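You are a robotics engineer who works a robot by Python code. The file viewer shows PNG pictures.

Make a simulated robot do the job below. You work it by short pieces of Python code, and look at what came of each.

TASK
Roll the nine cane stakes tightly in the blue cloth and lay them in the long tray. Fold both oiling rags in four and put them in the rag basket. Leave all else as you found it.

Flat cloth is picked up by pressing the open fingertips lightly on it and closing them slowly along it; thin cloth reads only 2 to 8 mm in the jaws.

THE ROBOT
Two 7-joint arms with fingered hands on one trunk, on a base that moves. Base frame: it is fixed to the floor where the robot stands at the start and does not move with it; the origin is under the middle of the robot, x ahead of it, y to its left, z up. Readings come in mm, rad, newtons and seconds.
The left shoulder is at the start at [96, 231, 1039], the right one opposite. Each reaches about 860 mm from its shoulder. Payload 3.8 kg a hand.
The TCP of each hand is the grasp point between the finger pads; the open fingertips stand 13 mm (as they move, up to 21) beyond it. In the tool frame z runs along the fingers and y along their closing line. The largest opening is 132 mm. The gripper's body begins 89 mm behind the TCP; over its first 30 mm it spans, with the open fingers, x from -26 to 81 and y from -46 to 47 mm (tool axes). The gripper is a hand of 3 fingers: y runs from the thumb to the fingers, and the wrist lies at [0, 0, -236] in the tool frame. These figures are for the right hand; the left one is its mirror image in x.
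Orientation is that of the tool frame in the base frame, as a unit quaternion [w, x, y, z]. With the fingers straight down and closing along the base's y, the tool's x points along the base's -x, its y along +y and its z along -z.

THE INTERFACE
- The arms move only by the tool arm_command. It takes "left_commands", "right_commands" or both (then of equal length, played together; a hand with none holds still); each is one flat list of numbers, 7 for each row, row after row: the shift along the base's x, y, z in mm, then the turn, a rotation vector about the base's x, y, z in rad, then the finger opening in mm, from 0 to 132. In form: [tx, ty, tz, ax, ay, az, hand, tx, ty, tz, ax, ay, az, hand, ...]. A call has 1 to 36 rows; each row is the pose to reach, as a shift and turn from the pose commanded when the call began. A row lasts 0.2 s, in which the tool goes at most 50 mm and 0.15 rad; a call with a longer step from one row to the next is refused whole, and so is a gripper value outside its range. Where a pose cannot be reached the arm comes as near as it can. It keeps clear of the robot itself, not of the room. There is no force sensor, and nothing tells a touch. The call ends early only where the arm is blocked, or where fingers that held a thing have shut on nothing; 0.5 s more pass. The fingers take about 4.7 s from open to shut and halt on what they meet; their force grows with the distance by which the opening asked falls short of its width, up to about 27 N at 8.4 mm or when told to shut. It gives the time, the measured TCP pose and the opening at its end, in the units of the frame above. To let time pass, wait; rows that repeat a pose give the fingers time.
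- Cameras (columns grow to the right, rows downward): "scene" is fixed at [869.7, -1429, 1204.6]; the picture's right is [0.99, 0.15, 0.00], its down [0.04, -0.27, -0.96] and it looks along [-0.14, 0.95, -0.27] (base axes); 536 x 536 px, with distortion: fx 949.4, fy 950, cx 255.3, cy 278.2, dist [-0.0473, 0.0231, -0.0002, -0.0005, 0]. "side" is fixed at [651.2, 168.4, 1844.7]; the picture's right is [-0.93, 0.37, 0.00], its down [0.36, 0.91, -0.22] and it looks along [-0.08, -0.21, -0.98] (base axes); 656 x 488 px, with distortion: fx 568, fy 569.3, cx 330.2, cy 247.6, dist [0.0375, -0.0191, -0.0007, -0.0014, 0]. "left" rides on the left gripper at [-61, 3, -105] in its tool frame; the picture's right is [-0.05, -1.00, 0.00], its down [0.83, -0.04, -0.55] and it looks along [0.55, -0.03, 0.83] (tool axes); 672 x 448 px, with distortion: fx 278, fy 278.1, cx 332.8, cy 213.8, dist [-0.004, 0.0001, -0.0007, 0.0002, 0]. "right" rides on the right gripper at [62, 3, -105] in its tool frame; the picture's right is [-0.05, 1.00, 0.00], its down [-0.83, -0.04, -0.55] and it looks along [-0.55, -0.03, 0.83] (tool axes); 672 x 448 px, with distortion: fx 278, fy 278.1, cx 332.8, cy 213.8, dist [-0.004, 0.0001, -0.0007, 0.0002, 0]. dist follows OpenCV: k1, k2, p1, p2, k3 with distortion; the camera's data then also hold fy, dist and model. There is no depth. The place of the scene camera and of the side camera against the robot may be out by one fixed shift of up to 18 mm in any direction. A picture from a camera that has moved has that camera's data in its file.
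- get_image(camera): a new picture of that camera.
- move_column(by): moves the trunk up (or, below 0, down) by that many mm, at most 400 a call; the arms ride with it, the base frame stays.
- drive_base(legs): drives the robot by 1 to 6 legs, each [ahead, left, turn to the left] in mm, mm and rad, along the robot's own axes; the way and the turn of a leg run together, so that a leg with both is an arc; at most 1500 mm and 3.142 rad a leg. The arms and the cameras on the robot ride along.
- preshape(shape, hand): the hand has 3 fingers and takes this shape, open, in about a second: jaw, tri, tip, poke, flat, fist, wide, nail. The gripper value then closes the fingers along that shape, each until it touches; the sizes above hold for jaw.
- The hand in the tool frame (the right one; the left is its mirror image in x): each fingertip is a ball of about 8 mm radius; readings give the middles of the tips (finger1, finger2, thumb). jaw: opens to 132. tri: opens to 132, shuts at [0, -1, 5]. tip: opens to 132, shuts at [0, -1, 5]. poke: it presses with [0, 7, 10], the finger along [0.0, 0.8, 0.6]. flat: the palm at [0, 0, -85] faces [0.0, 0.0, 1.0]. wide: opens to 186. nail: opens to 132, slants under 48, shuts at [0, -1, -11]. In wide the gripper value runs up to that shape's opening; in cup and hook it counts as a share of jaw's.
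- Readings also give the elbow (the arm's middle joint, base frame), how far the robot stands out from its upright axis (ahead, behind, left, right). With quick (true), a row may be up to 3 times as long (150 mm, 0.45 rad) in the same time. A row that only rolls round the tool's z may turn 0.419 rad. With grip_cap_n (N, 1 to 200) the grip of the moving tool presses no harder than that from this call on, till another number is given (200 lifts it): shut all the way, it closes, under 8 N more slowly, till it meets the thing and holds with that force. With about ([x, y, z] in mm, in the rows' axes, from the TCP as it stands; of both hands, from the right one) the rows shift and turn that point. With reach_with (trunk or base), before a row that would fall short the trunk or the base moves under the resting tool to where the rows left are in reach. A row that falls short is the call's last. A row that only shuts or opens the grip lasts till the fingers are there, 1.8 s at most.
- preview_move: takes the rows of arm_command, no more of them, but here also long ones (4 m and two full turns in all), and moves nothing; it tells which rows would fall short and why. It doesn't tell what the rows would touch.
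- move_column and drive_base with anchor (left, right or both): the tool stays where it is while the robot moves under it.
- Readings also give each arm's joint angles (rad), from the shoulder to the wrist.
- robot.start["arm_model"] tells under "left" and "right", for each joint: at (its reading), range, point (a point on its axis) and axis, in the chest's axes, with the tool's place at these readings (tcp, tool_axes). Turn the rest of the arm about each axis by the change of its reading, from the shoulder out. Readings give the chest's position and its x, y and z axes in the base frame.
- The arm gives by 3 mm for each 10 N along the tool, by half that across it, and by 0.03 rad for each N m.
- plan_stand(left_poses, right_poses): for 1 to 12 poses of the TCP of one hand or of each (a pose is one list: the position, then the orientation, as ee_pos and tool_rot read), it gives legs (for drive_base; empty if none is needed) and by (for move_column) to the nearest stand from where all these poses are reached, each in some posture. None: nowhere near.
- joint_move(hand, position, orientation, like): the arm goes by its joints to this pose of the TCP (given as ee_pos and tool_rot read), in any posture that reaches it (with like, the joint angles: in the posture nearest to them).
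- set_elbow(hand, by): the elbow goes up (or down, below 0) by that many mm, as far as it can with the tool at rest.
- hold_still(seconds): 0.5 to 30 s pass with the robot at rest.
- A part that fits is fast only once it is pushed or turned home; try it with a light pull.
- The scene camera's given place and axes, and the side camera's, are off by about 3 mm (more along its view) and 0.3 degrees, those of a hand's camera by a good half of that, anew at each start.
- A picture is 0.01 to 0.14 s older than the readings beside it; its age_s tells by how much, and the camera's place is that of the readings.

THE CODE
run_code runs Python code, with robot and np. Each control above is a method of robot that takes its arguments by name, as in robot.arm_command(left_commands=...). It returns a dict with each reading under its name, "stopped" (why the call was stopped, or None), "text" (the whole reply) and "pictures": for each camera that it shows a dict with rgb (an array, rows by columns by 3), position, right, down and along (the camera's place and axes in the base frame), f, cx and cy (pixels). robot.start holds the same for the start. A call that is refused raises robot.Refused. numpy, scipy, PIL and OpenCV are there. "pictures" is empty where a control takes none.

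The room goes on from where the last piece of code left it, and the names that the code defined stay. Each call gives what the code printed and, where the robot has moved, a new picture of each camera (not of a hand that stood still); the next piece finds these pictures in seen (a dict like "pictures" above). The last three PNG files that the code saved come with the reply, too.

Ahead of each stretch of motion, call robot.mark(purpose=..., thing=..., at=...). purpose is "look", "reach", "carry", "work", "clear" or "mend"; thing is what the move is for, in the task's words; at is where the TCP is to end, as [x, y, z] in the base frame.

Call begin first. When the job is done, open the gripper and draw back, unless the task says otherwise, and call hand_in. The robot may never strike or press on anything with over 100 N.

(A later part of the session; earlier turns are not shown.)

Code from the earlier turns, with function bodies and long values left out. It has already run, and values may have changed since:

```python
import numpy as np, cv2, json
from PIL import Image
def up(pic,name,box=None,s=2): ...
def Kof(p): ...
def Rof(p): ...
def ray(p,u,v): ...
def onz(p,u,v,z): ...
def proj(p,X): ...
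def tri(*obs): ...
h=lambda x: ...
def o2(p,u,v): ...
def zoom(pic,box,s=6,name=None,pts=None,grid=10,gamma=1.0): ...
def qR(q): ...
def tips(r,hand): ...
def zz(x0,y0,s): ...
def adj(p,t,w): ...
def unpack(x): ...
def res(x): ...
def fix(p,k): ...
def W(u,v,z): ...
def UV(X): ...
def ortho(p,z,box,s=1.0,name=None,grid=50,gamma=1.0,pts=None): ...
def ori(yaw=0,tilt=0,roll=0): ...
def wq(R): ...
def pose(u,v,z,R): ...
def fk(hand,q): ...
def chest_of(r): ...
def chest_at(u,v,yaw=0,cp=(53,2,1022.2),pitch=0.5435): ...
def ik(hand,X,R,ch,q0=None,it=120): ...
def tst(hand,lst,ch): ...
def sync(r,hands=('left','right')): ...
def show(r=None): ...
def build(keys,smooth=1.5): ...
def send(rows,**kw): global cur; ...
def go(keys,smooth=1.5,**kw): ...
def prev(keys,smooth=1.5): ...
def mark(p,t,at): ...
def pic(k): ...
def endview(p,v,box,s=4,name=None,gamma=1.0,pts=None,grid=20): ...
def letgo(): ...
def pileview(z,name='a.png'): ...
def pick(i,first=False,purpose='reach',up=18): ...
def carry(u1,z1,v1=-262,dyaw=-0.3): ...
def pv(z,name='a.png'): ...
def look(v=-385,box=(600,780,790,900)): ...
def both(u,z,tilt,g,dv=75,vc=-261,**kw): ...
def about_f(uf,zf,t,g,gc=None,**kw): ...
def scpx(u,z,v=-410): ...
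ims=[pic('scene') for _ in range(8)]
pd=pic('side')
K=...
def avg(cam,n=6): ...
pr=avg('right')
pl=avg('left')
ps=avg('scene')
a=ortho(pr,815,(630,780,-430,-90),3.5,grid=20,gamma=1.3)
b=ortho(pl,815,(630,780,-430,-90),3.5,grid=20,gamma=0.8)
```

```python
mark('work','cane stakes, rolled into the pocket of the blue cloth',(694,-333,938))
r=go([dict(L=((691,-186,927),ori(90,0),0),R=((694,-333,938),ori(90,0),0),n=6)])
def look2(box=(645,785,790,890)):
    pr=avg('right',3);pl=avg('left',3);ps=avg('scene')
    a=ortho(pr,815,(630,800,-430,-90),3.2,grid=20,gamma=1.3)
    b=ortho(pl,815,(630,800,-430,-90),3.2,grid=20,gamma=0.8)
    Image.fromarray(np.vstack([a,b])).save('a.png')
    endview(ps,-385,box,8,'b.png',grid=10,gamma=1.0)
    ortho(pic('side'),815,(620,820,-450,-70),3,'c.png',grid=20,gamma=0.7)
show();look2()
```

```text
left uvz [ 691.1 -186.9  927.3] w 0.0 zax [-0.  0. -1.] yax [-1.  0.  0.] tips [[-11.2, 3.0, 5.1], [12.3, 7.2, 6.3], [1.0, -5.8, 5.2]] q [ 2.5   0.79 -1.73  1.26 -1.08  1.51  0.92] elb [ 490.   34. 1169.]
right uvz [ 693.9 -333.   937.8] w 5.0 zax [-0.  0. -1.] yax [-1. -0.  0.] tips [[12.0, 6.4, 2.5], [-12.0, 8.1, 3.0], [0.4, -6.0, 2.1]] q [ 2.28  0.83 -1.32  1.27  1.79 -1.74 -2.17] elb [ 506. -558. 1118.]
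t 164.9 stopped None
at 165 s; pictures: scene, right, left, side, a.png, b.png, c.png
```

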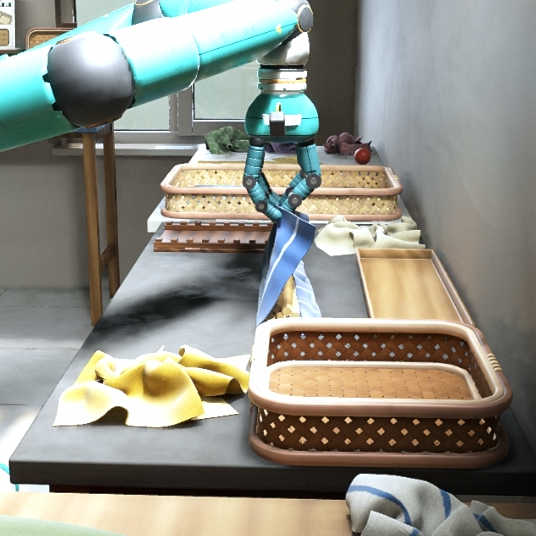

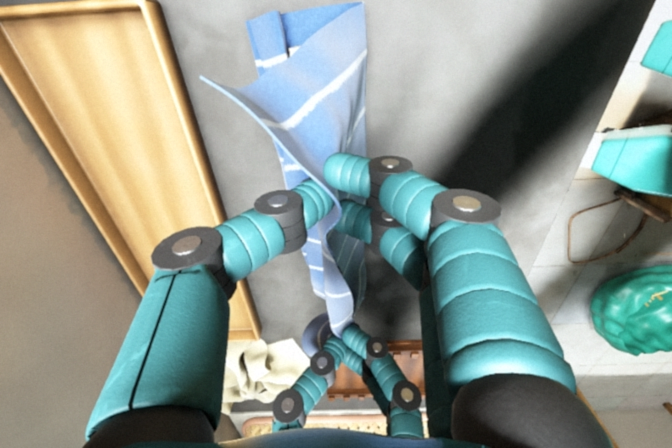

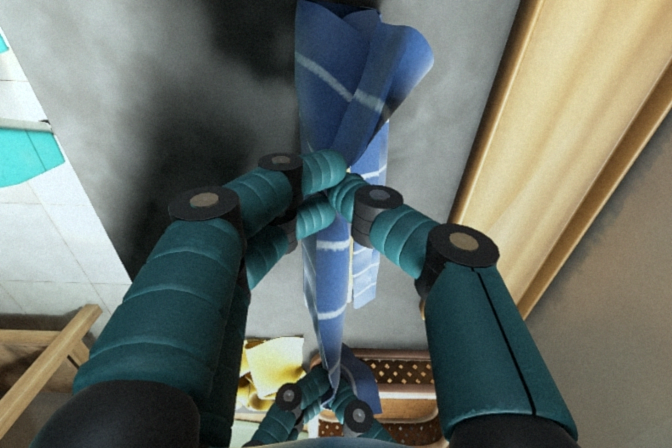

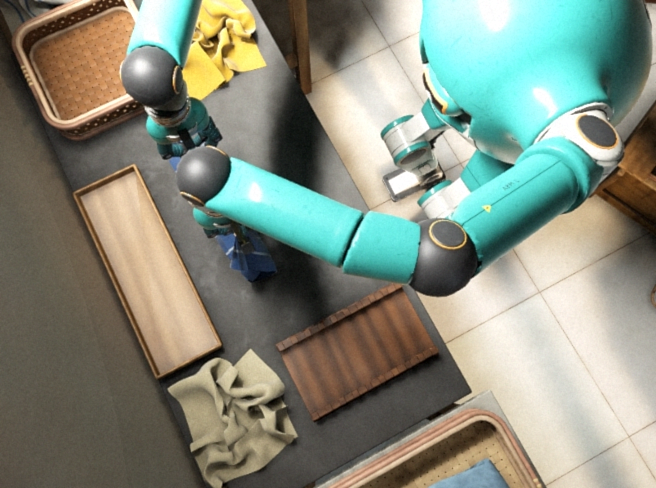

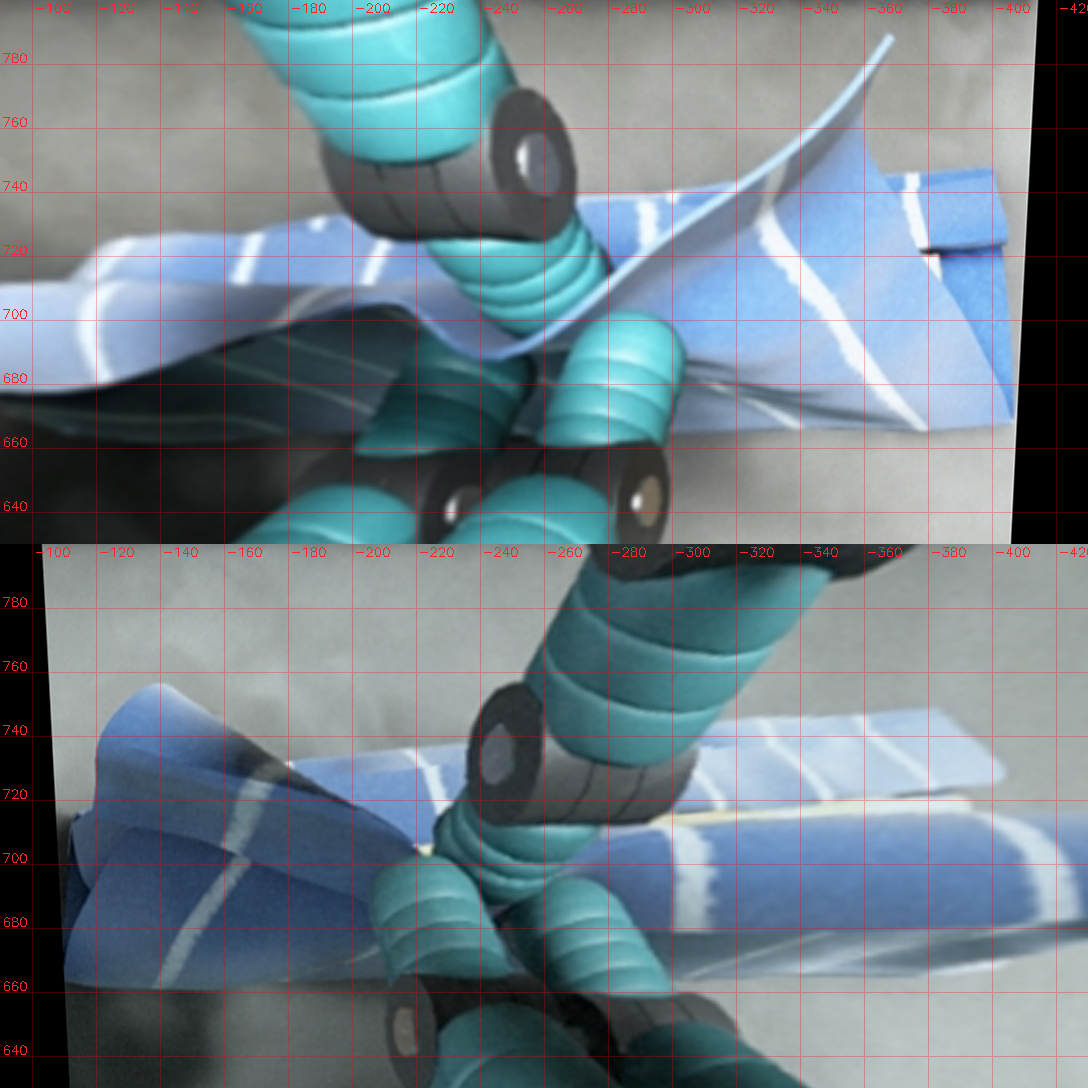

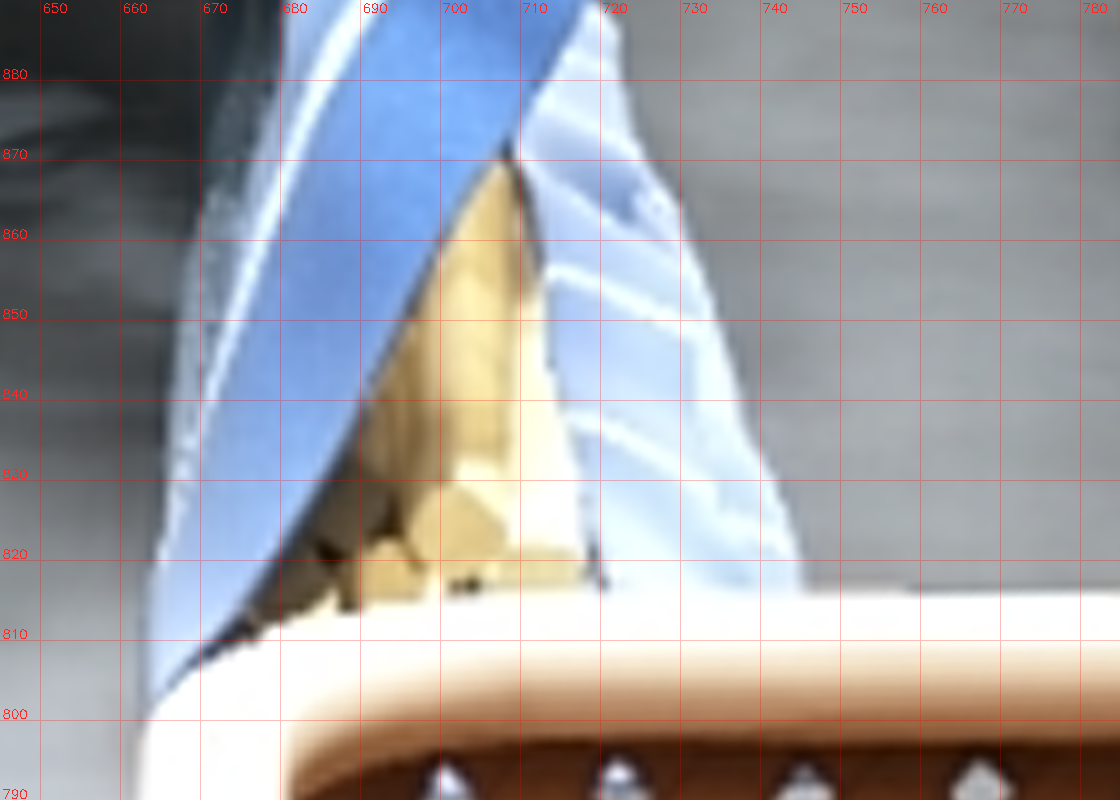

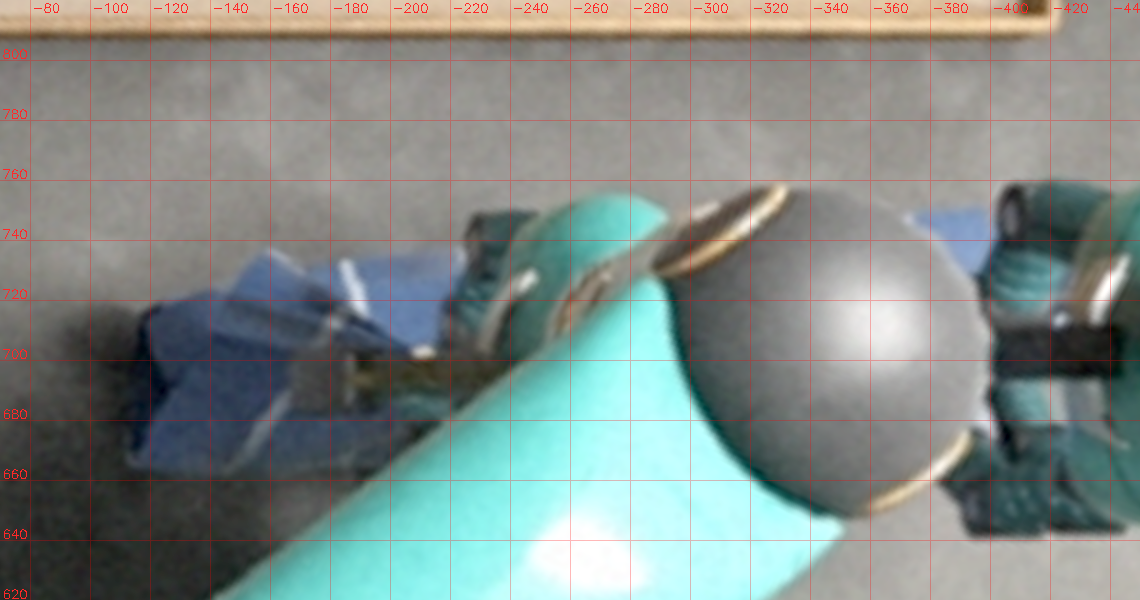

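```python
mark('work','cane stakes, rolled on in the blue cloth',(710,-333,957))
r=go([dict(L=((707,-186,946),ori(90,0),0),R=((710,-333,957),ori(90,0),0),n=7)])
show();look2()
```

```text
left uvz [ 706.6 -186.8  945.4] w 0.0 zax [-0.  0. -1.] yax [-1.  0.  0.] tips [[-11.2, 3.0, 5.1], [12.3, 7.2, 6.3], [1.0, -5.8, 5.2]] q [ 2.51  0.75 -1.72  1.14 -1.08  1.57  0.85] elb [ 492.   20. 1170.]
right uvz [ 709.6 -333.2  956.4] w 5.0 zax [-0. -0. -1.] yax [-1. -0.  0.] tips [[12.0, 6.4, 2.5], [-12.0, 8.1, 3.0], [0.4, -6.0, 2.1]] q [ 2.32  0.79 -1.32  1.14  1.78 -1.78 -2.24] elb [ 507. -542. 1125.]
t 167.1 stopped None
at 168 s; pictures: scene, right, left, side, a.png, b.png, c.png
```

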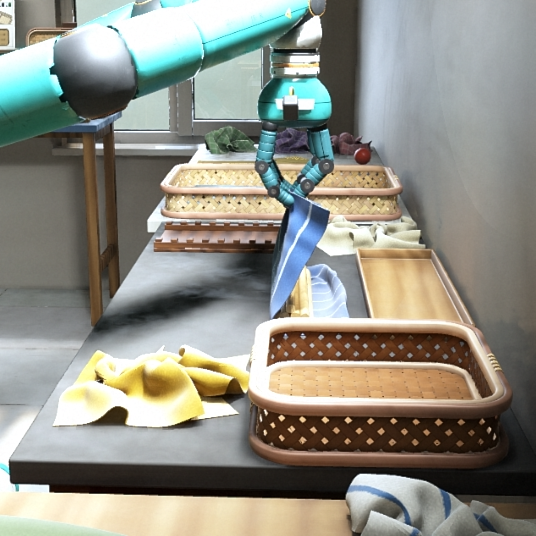

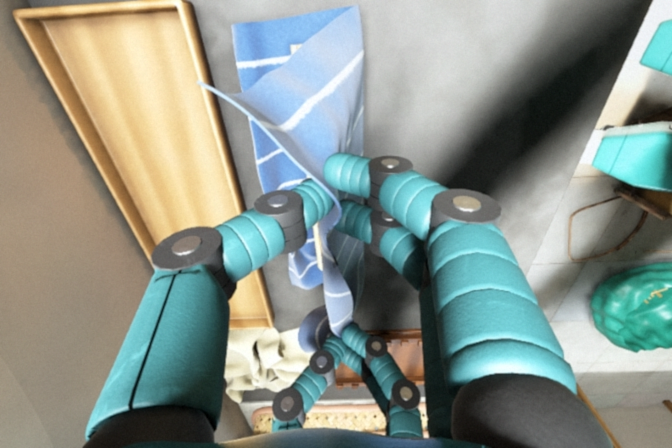

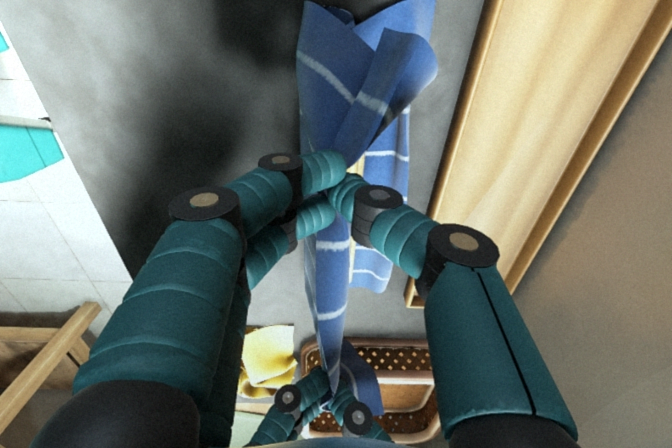

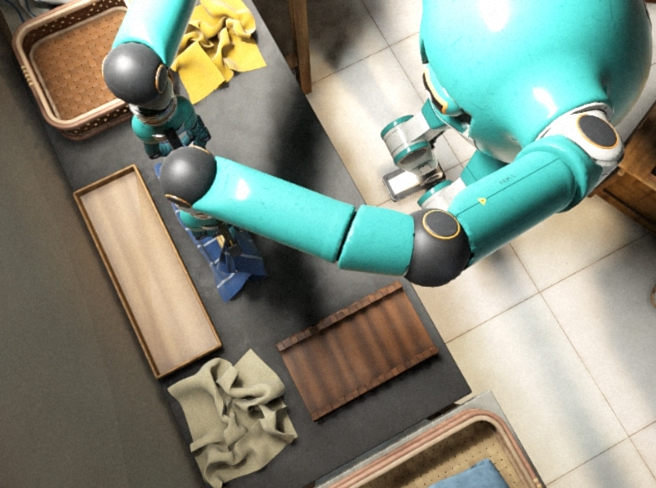

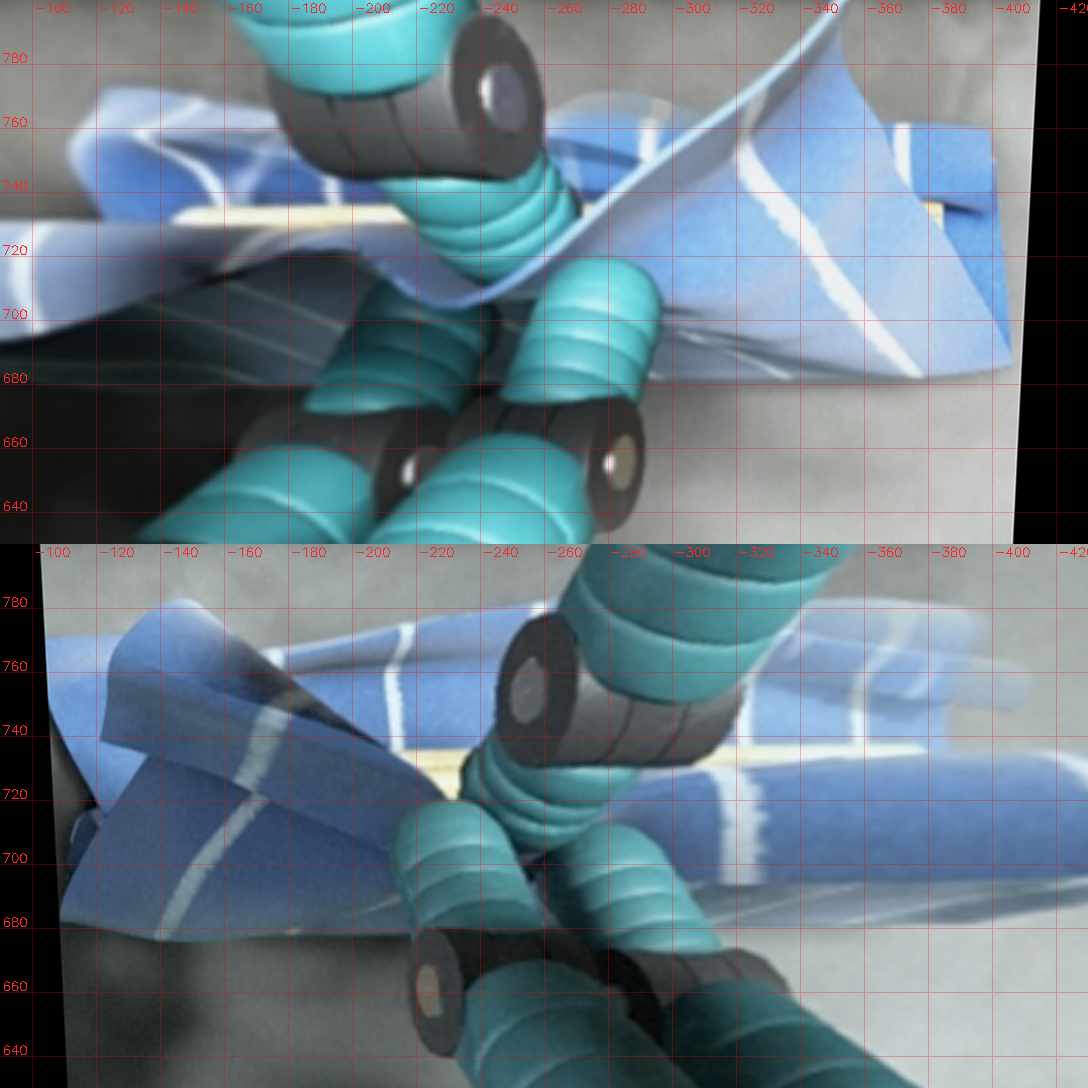

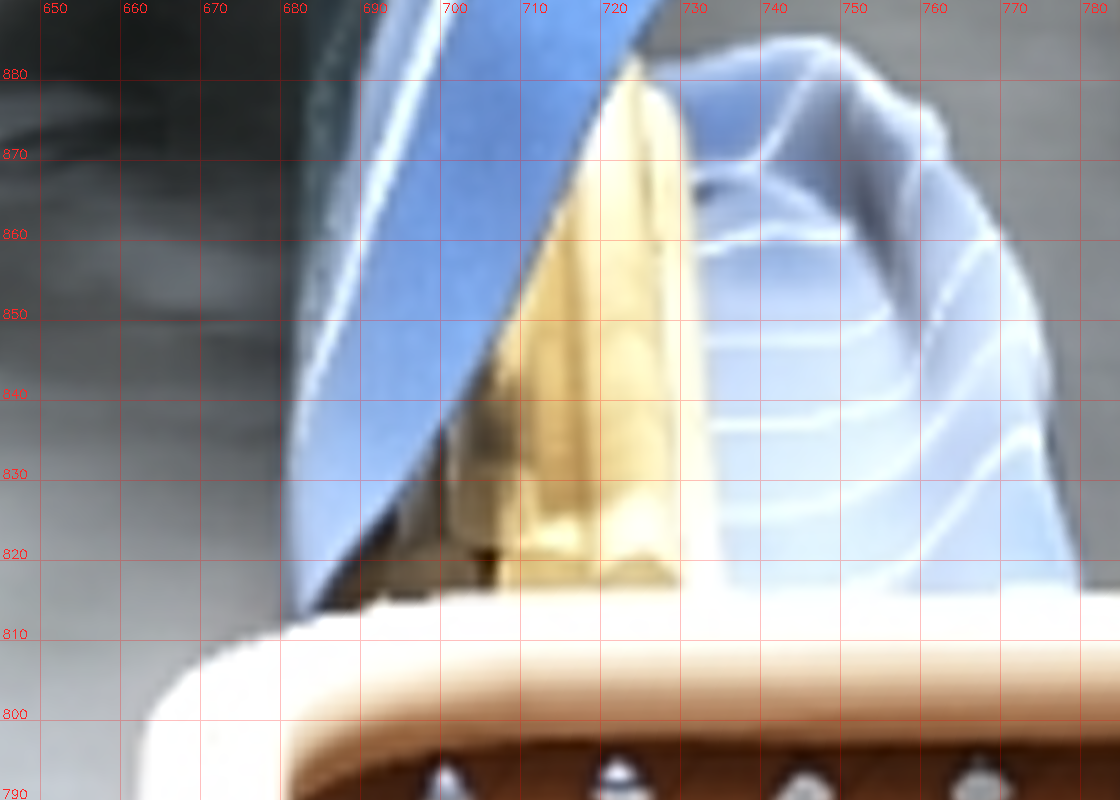

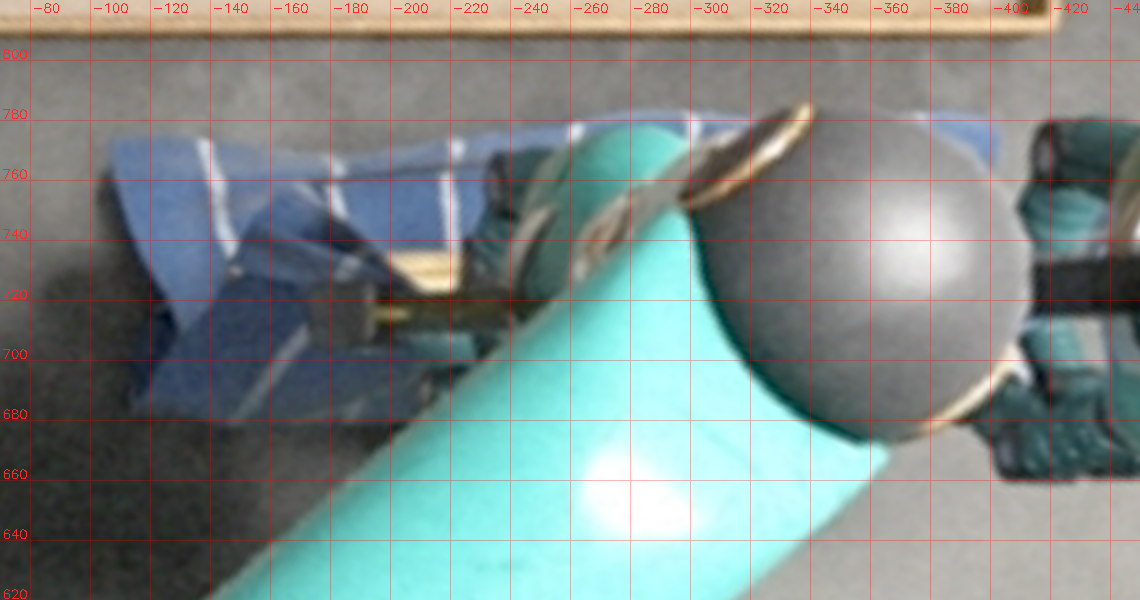

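```python
look2(box=(665,815,790,890))
```

```text
at 168 s; pictures: a.png, b.png, c.png
```

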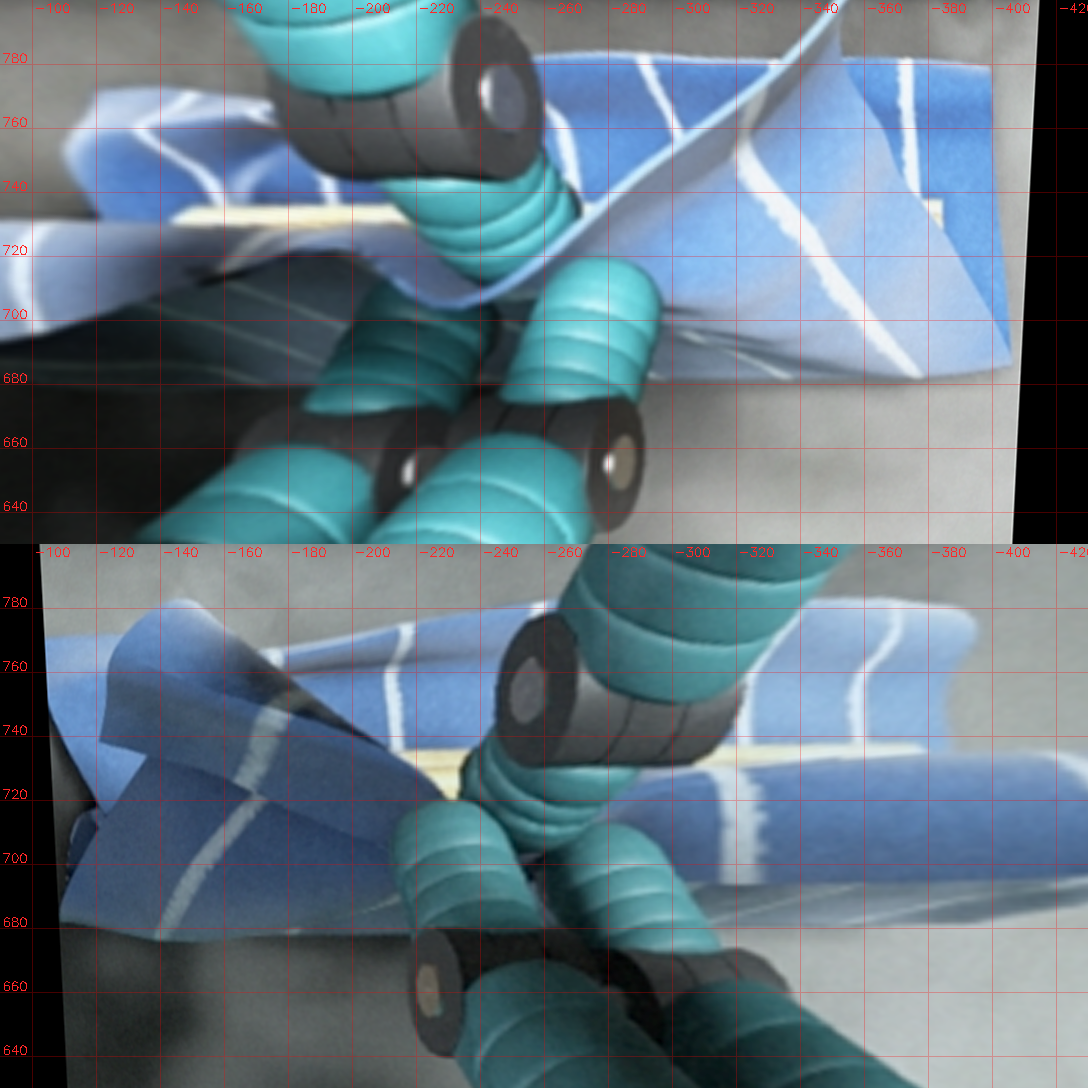

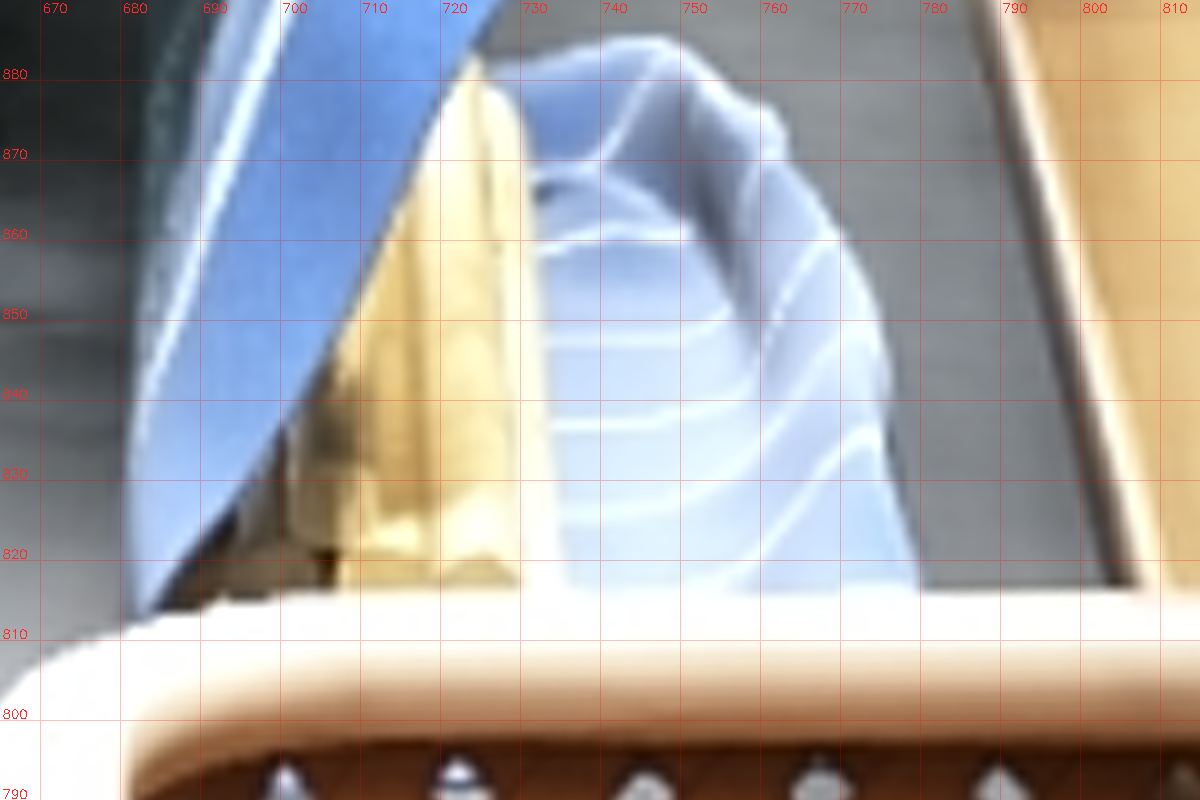

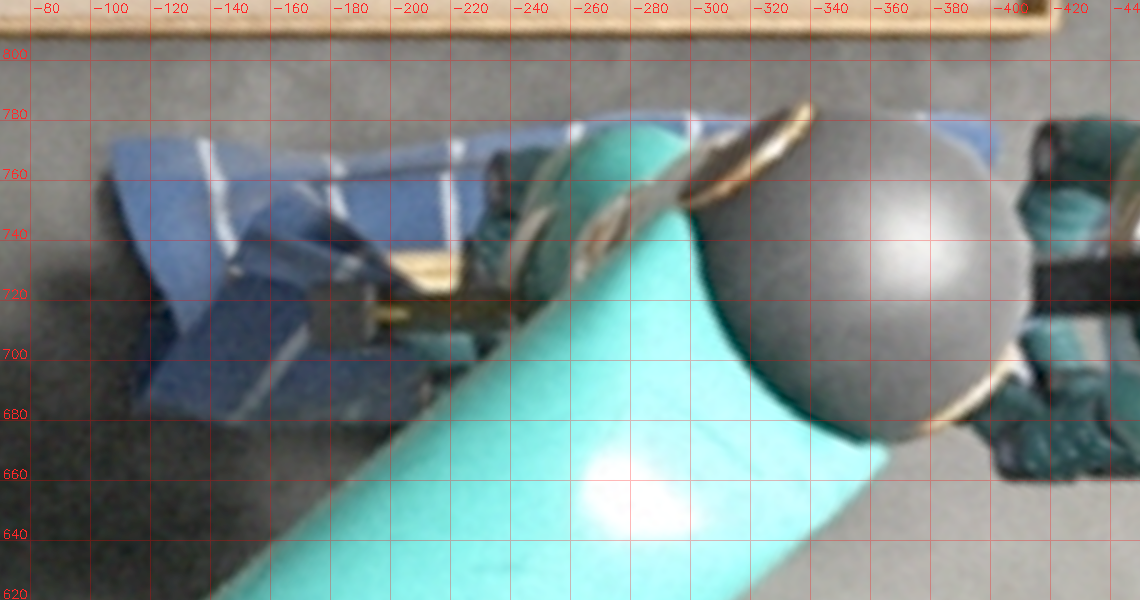

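```python
mark('mend','blue cloth, long flap laid back',(505,-333,821))
K=[]
for a,ex in((100,0),(122,0),(143,2),(162,5)):
    c,s=np.cos(np.radians(a)),np.sin(np.radians(a))
    K.append(dict(L=((683+(127+ex)*c,-186,812+(127+ex)*s+6),ori(90,0),0),R=((683+(141+ex)*c,-333,812+(141+ex)*s+3),ori(90,0),0),n=2.2))
K.append(dict(L=((543,-186,826),ori(90,0),0),R=((529,-333,823),ori(90,0),0),n=2.5))
K.append(dict(L=((519,-186,824),ori(90,0),0),R=((505,-333,821),ori(90,0),0),n=3))
prev(K)
r=go(K);show()
def top(box=(470,830,-450,-70),z=803,name='c.png',s=3):
    ortho(avg('side',3),z,box,s,name,grid=20,gamma=0.7)
top()
endview(avg('scene'),-385,(600,815,785,890),5.5,'b.png',grid=10)
```

```text
16 rows: every row is in reach
left fingertips at the last pose, as now bent (base frame): [[532.0, -119.0, 819.0], [531.0, -143.0, 818.0], [542.0, -129.0, 819.0]]
right fingertips at the last pose, as now bent (base frame): [[532.0, -290.0, 818.0], [528.0, -266.0, 818.0], [543.0, -277.0, 819.0]]
left uvz [ 519.2 -186.5  824. ] w 0.0 zax [-0.  0. -1.] yax [-1.  0.  0.] tips [[-11.2, 3.0, 5.1], [12.3, 7.2, 6.3], [1.0, -5.8, 5.2]] q [ 2.51  0.96 -1.83  2.09 -1.26  1.16  1.51] elb [ 474.   86. 1171.]
right uvz [ 505.3 -333.3  821.2] w 5.0 zax [-0.  0. -1.] yax [-1.  0.  0.] tips [[11.7, 6.0, 3.0], [-12.0, 8.1, 3.0], [0.4, -6.0, 2.1]] q [ 2.12  1.04 -1.37  2.18  1.7  -1.48 -1.54] elb [ 487. -631. 1081.]
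t 171.3 stopped None
at 171 s; pictures: scene, right, left, side, c.png, b.png
```

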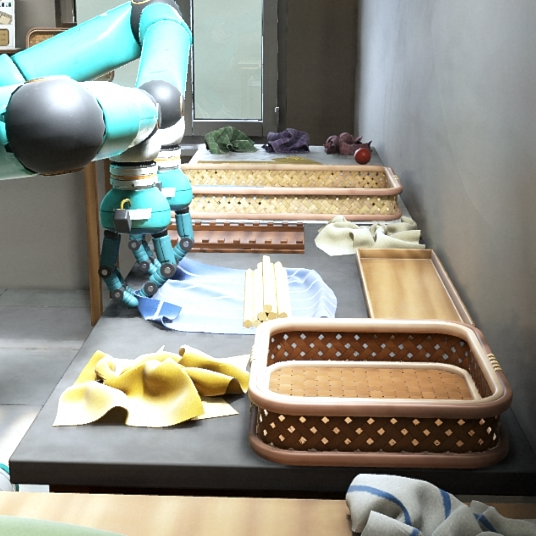

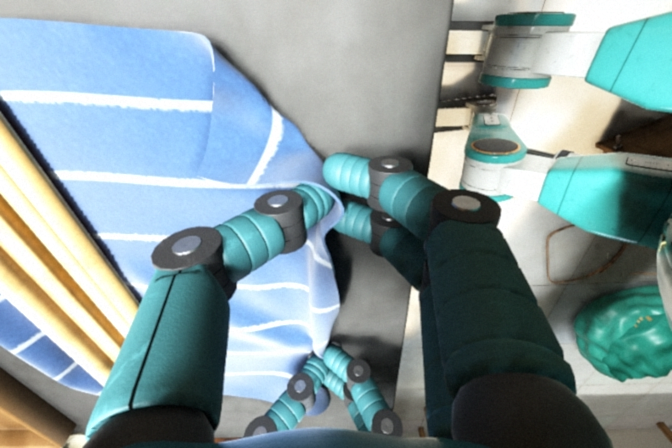

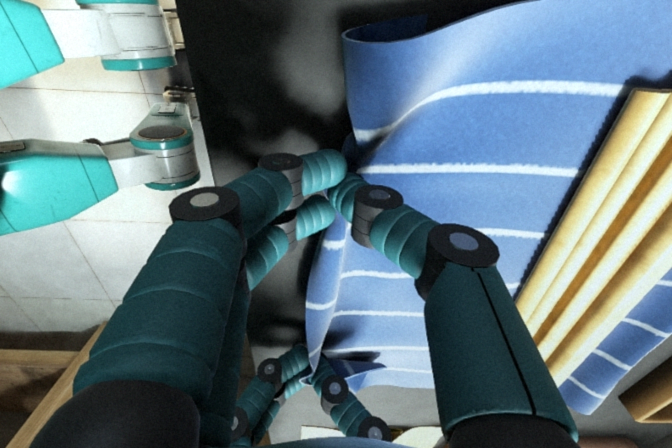

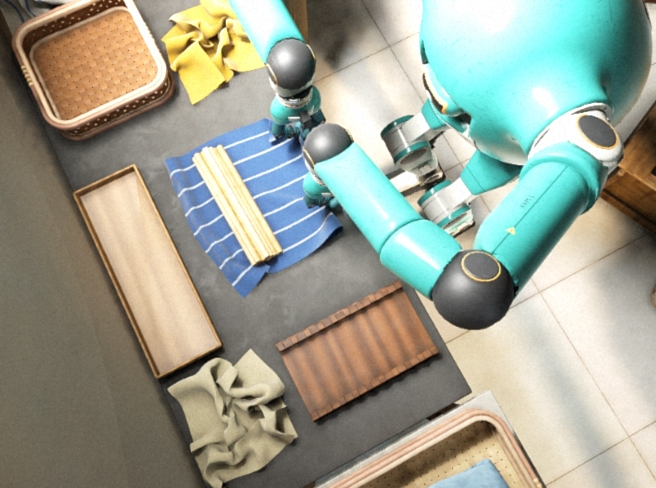

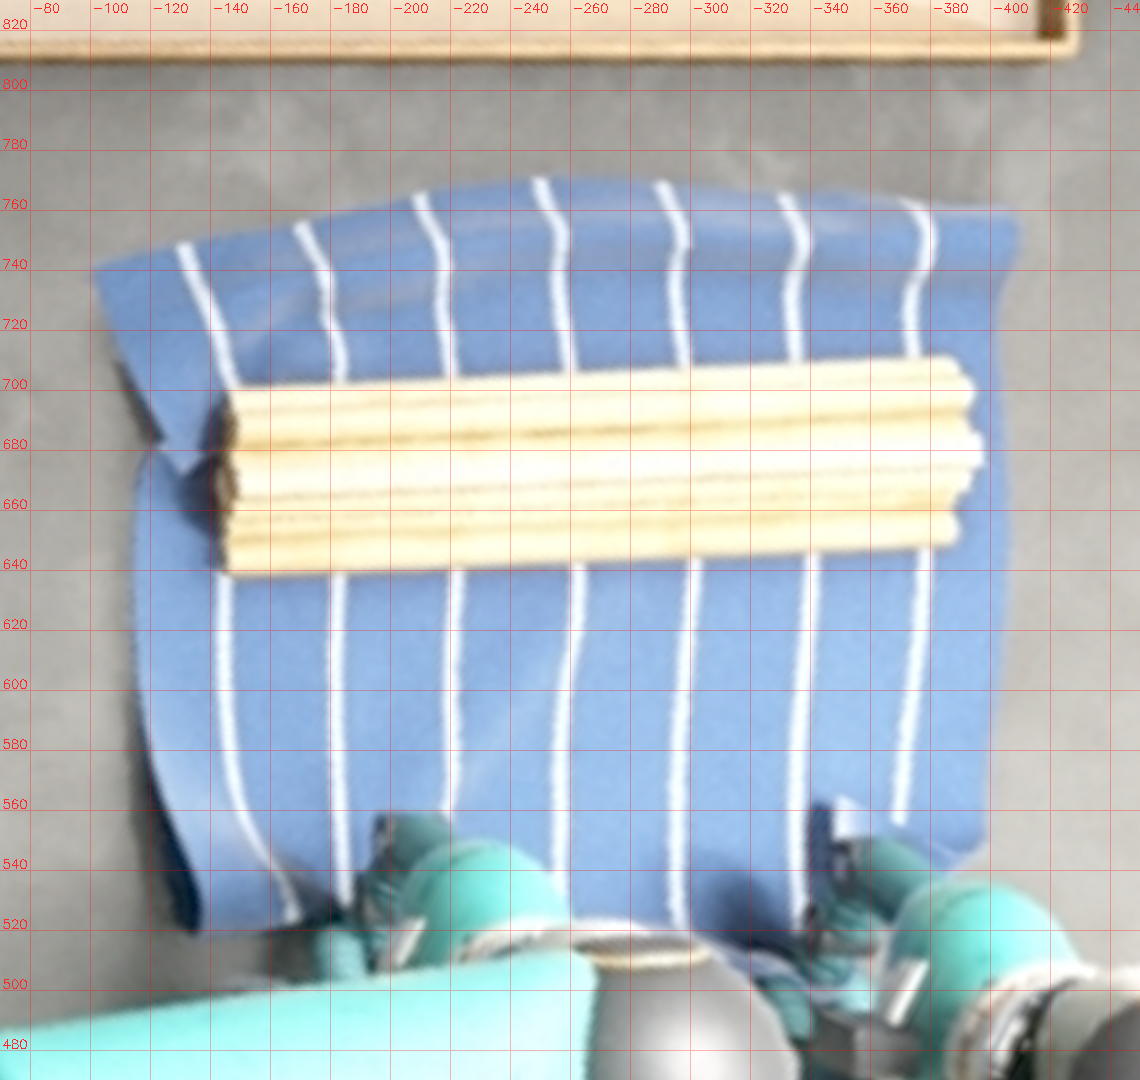

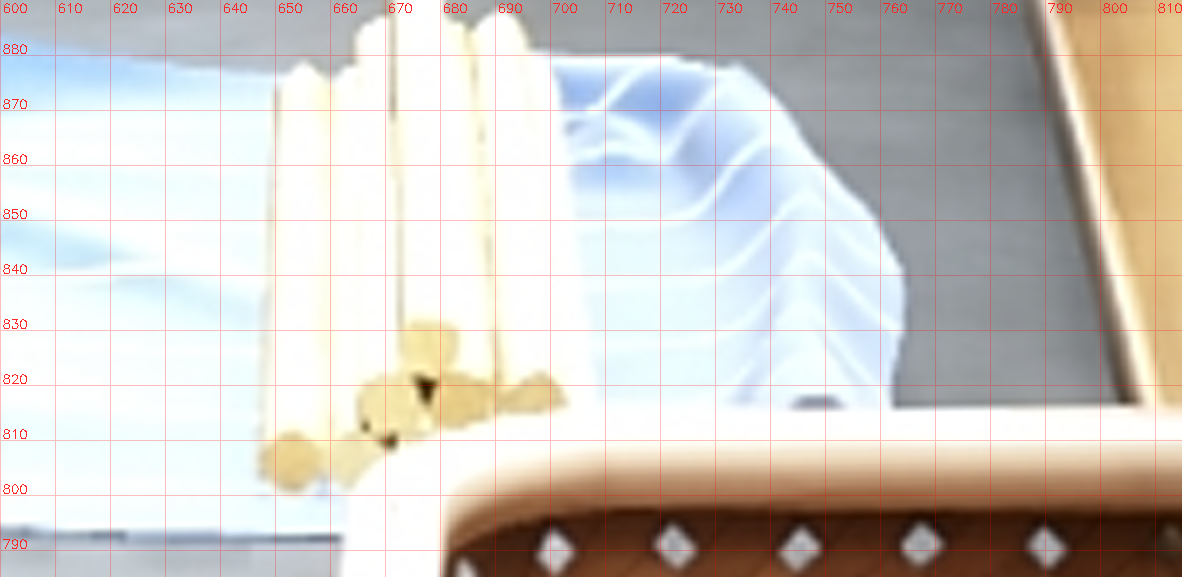

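```python
mark('reach','far hem of the blue cloth',(745,-346,848))
K=[dict(L=((518,-186,826),None,14),R=((504,-333,823),None,16),n=2.5),
   dict(L=((520,-185,858),None,20),R=((508,-334,856),None,20),n=1.5),
   dict(L=((640,-180,880),ori(90,2),18),R=((640,-341,878),ori(90,2),18),n=3),
   dict(L=((720,-176,868),ori(90,4),16),R=((728,-346,865),ori(90,4),16),n=2),
   dict(L=((738,-176,852),ori(90,4),16),R=((746,-346,848),ori(90,4),16),n=1.5)]
r=go(K);show()
pr=avg('right',3);pl=avg('left',3)
a=ortho(pr,803,(660,800,-420,-270),4,grid=10,gamma=1.3)
b=ortho(pl,803,(660,800,-250,-100),4,grid=10,gamma=0.8)
Image.fromarray(np.hstack([b,a])).save('a.png')
top()
endview(avg('scene'),-346,(640,815,785,890),6,'b.png',grid=10)
```

```text
left uvz [ 738.5 -176.5  852.1] w 16.2 zax [-0.07 -0.   -1.  ] yax [-1.    0.01  0.07] tips [[-13.0, 16.0, 5.5], [11.3, 15.3, 4.9], [-0.1, -16.1, 4.6]] q [ 2.34  0.65 -1.76  0.95 -1.09  1.5   0.71] elb [ 514.    0. 1112.]
right uvz [ 745.4 -345.7  848.2] w 15.8 zax [-0.07  0.   -1.  ] yax [-1.   -0.    0.07] tips [[12.6, 16.1, 4.1], [-11.0, 16.0, 5.5], [0.3, -18.7, 3.8]] q [ 2.16  0.7  -1.38  0.95  1.74 -1.66 -2.41] elb [ 522. -525. 1069.]
t 175.0 stopped None
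at 175 s; pictures: scene, right, left, side, a.png, c.png, b.png
```

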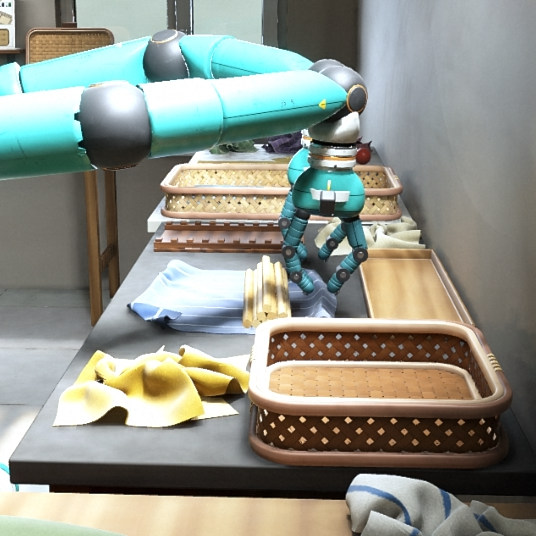

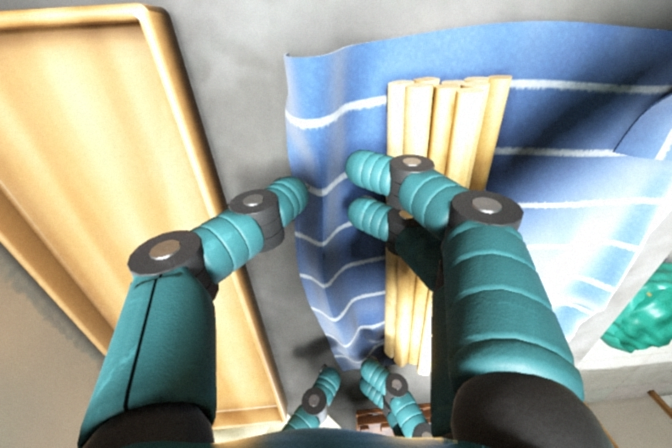

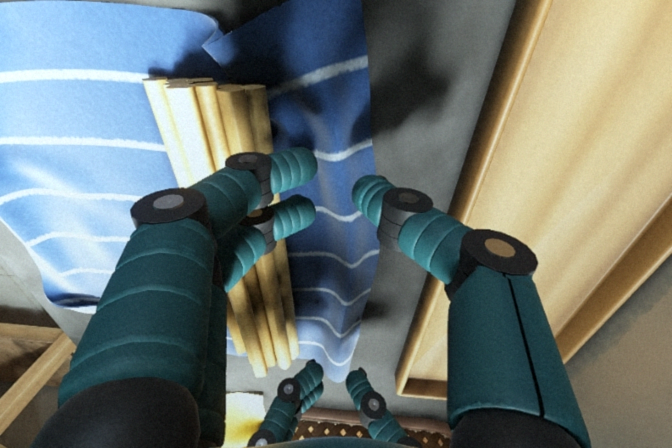

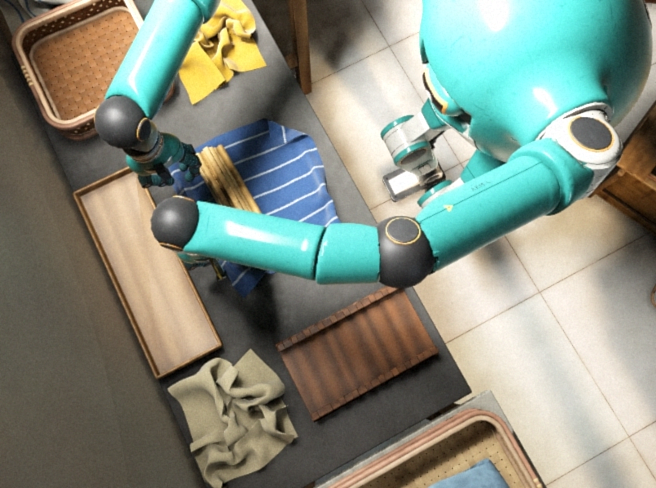

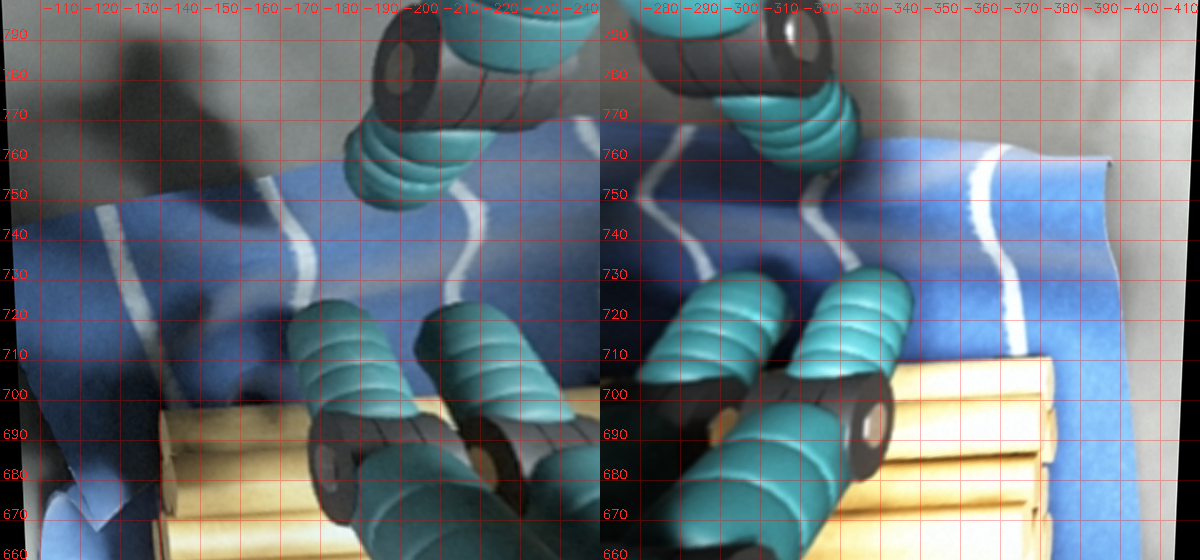

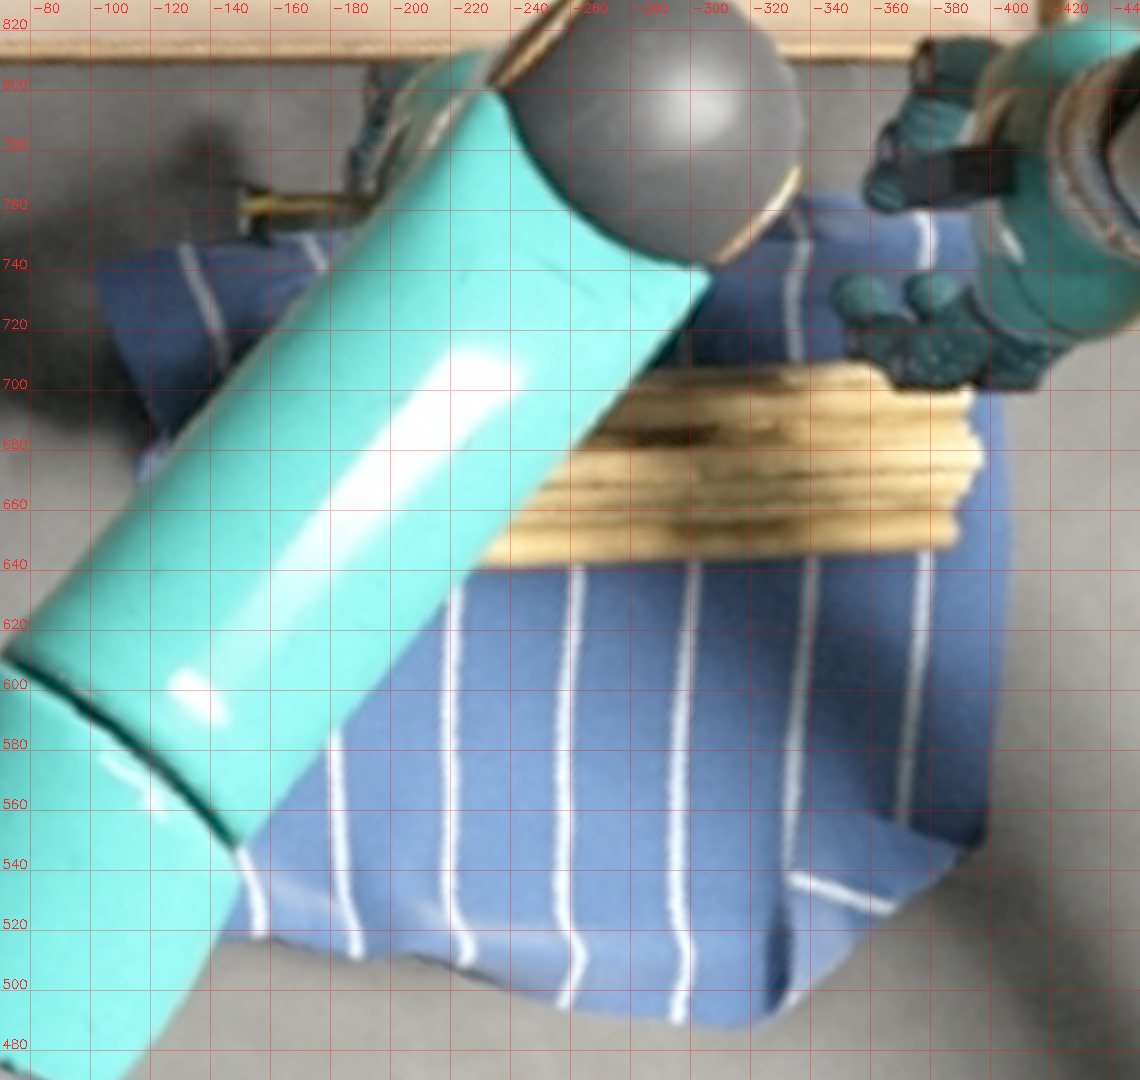

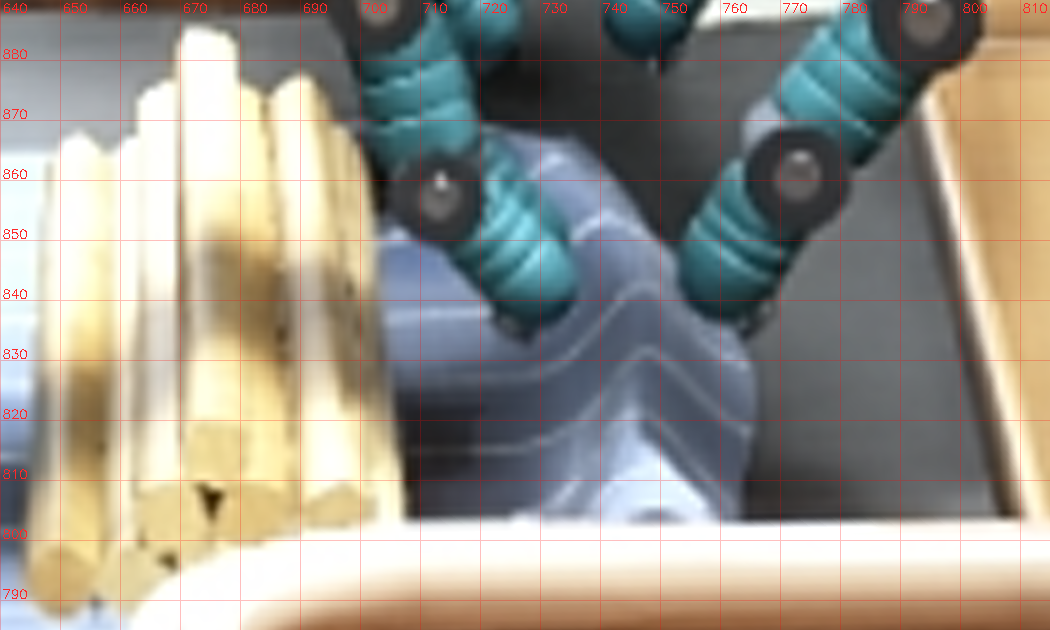

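```python
K=[dict(L=((737,-176,822),ori(90,5),16),R=((747,-346,822),ori(90,4),16),n=2),
   dict(L=((737,-176,815),ori(90,5),16),R=((747,-346,815),ori(90,4),16),n=1.5),
   dict(L=((733,-176,815),ori(90,5),0),R=((746,-346,815),ori(90,4),0),n=5),
   dict(L=((733,-176,815),ori(90,5),0),R=((746,-346,815),ori(90,4),0),n=1.5)]
r=go(K,grip_cap_n=16);show()
mark('work','far flap of the blue cloth, over the stakes',(730,-346,850))
r=go([dict(L=((724,-176,848),ori(90,0),0),R=((734,-346,848),ori(90,0),0),n=3)]);show()
look(v=-346,box=(630,810,790,900))
```

```text
left uvz [ 733.1 -177.1  815.7] w 2.9 zax [-0.09 -0.   -1.  ] yax [-1.    0.    0.09] tips [[-11.6, 6.3, 4.2], [11.6, 7.0, 4.3], [0.1, -4.6, 1.8]] q [ 2.28  0.65 -1.77  0.97 -1.1   1.45  0.73] elb [ 518.    2. 1094.]
right uvz [ 745.6 -345.9  815.2] w 2.9 zax [-0.07  0.   -1.  ] yax [-1.   -0.    0.07] tips [[12.8, 5.7, 3.1], [-11.6, 6.7, 4.0], [1.0, -5.5, 2.3]] q [ 2.1   0.69 -1.38  0.97  1.71 -1.61 -2.4 ] elb [ 523. -527. 1051.]
t 178.4 stopped None
left uvz [ 724.3 -176.8  848.1] w 1.1 zax [ 0.  0. -1.] yax [-1.  0. -0.] tips [[-11.4, 7.3, 3.9], [12.9, 8.5, 4.2], [-0.2, -3.5, 1.8]] q [ 2.36  0.74 -1.77  1.18 -1.15  1.4   0.85] elb [ 509.   26. 1124.]
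right uvz [ 733.5 -345.9  848.2] w 2.9 zax [-0.  0. -1.] yax [-1.   -0.01  0.  ] tips [[12.8, 5.7, 3.1], [-11.6, 6.7, 4.0], [1.0, -5.5, 2.3]] q [ 2.16  0.78 -1.4   1.16  1.72 -1.59 -2.29] elb [ 516. -552. 1074.]
t 179.9 stopped None
at 180 s; pictures: scene, right, left, side, a.png, b.png
```

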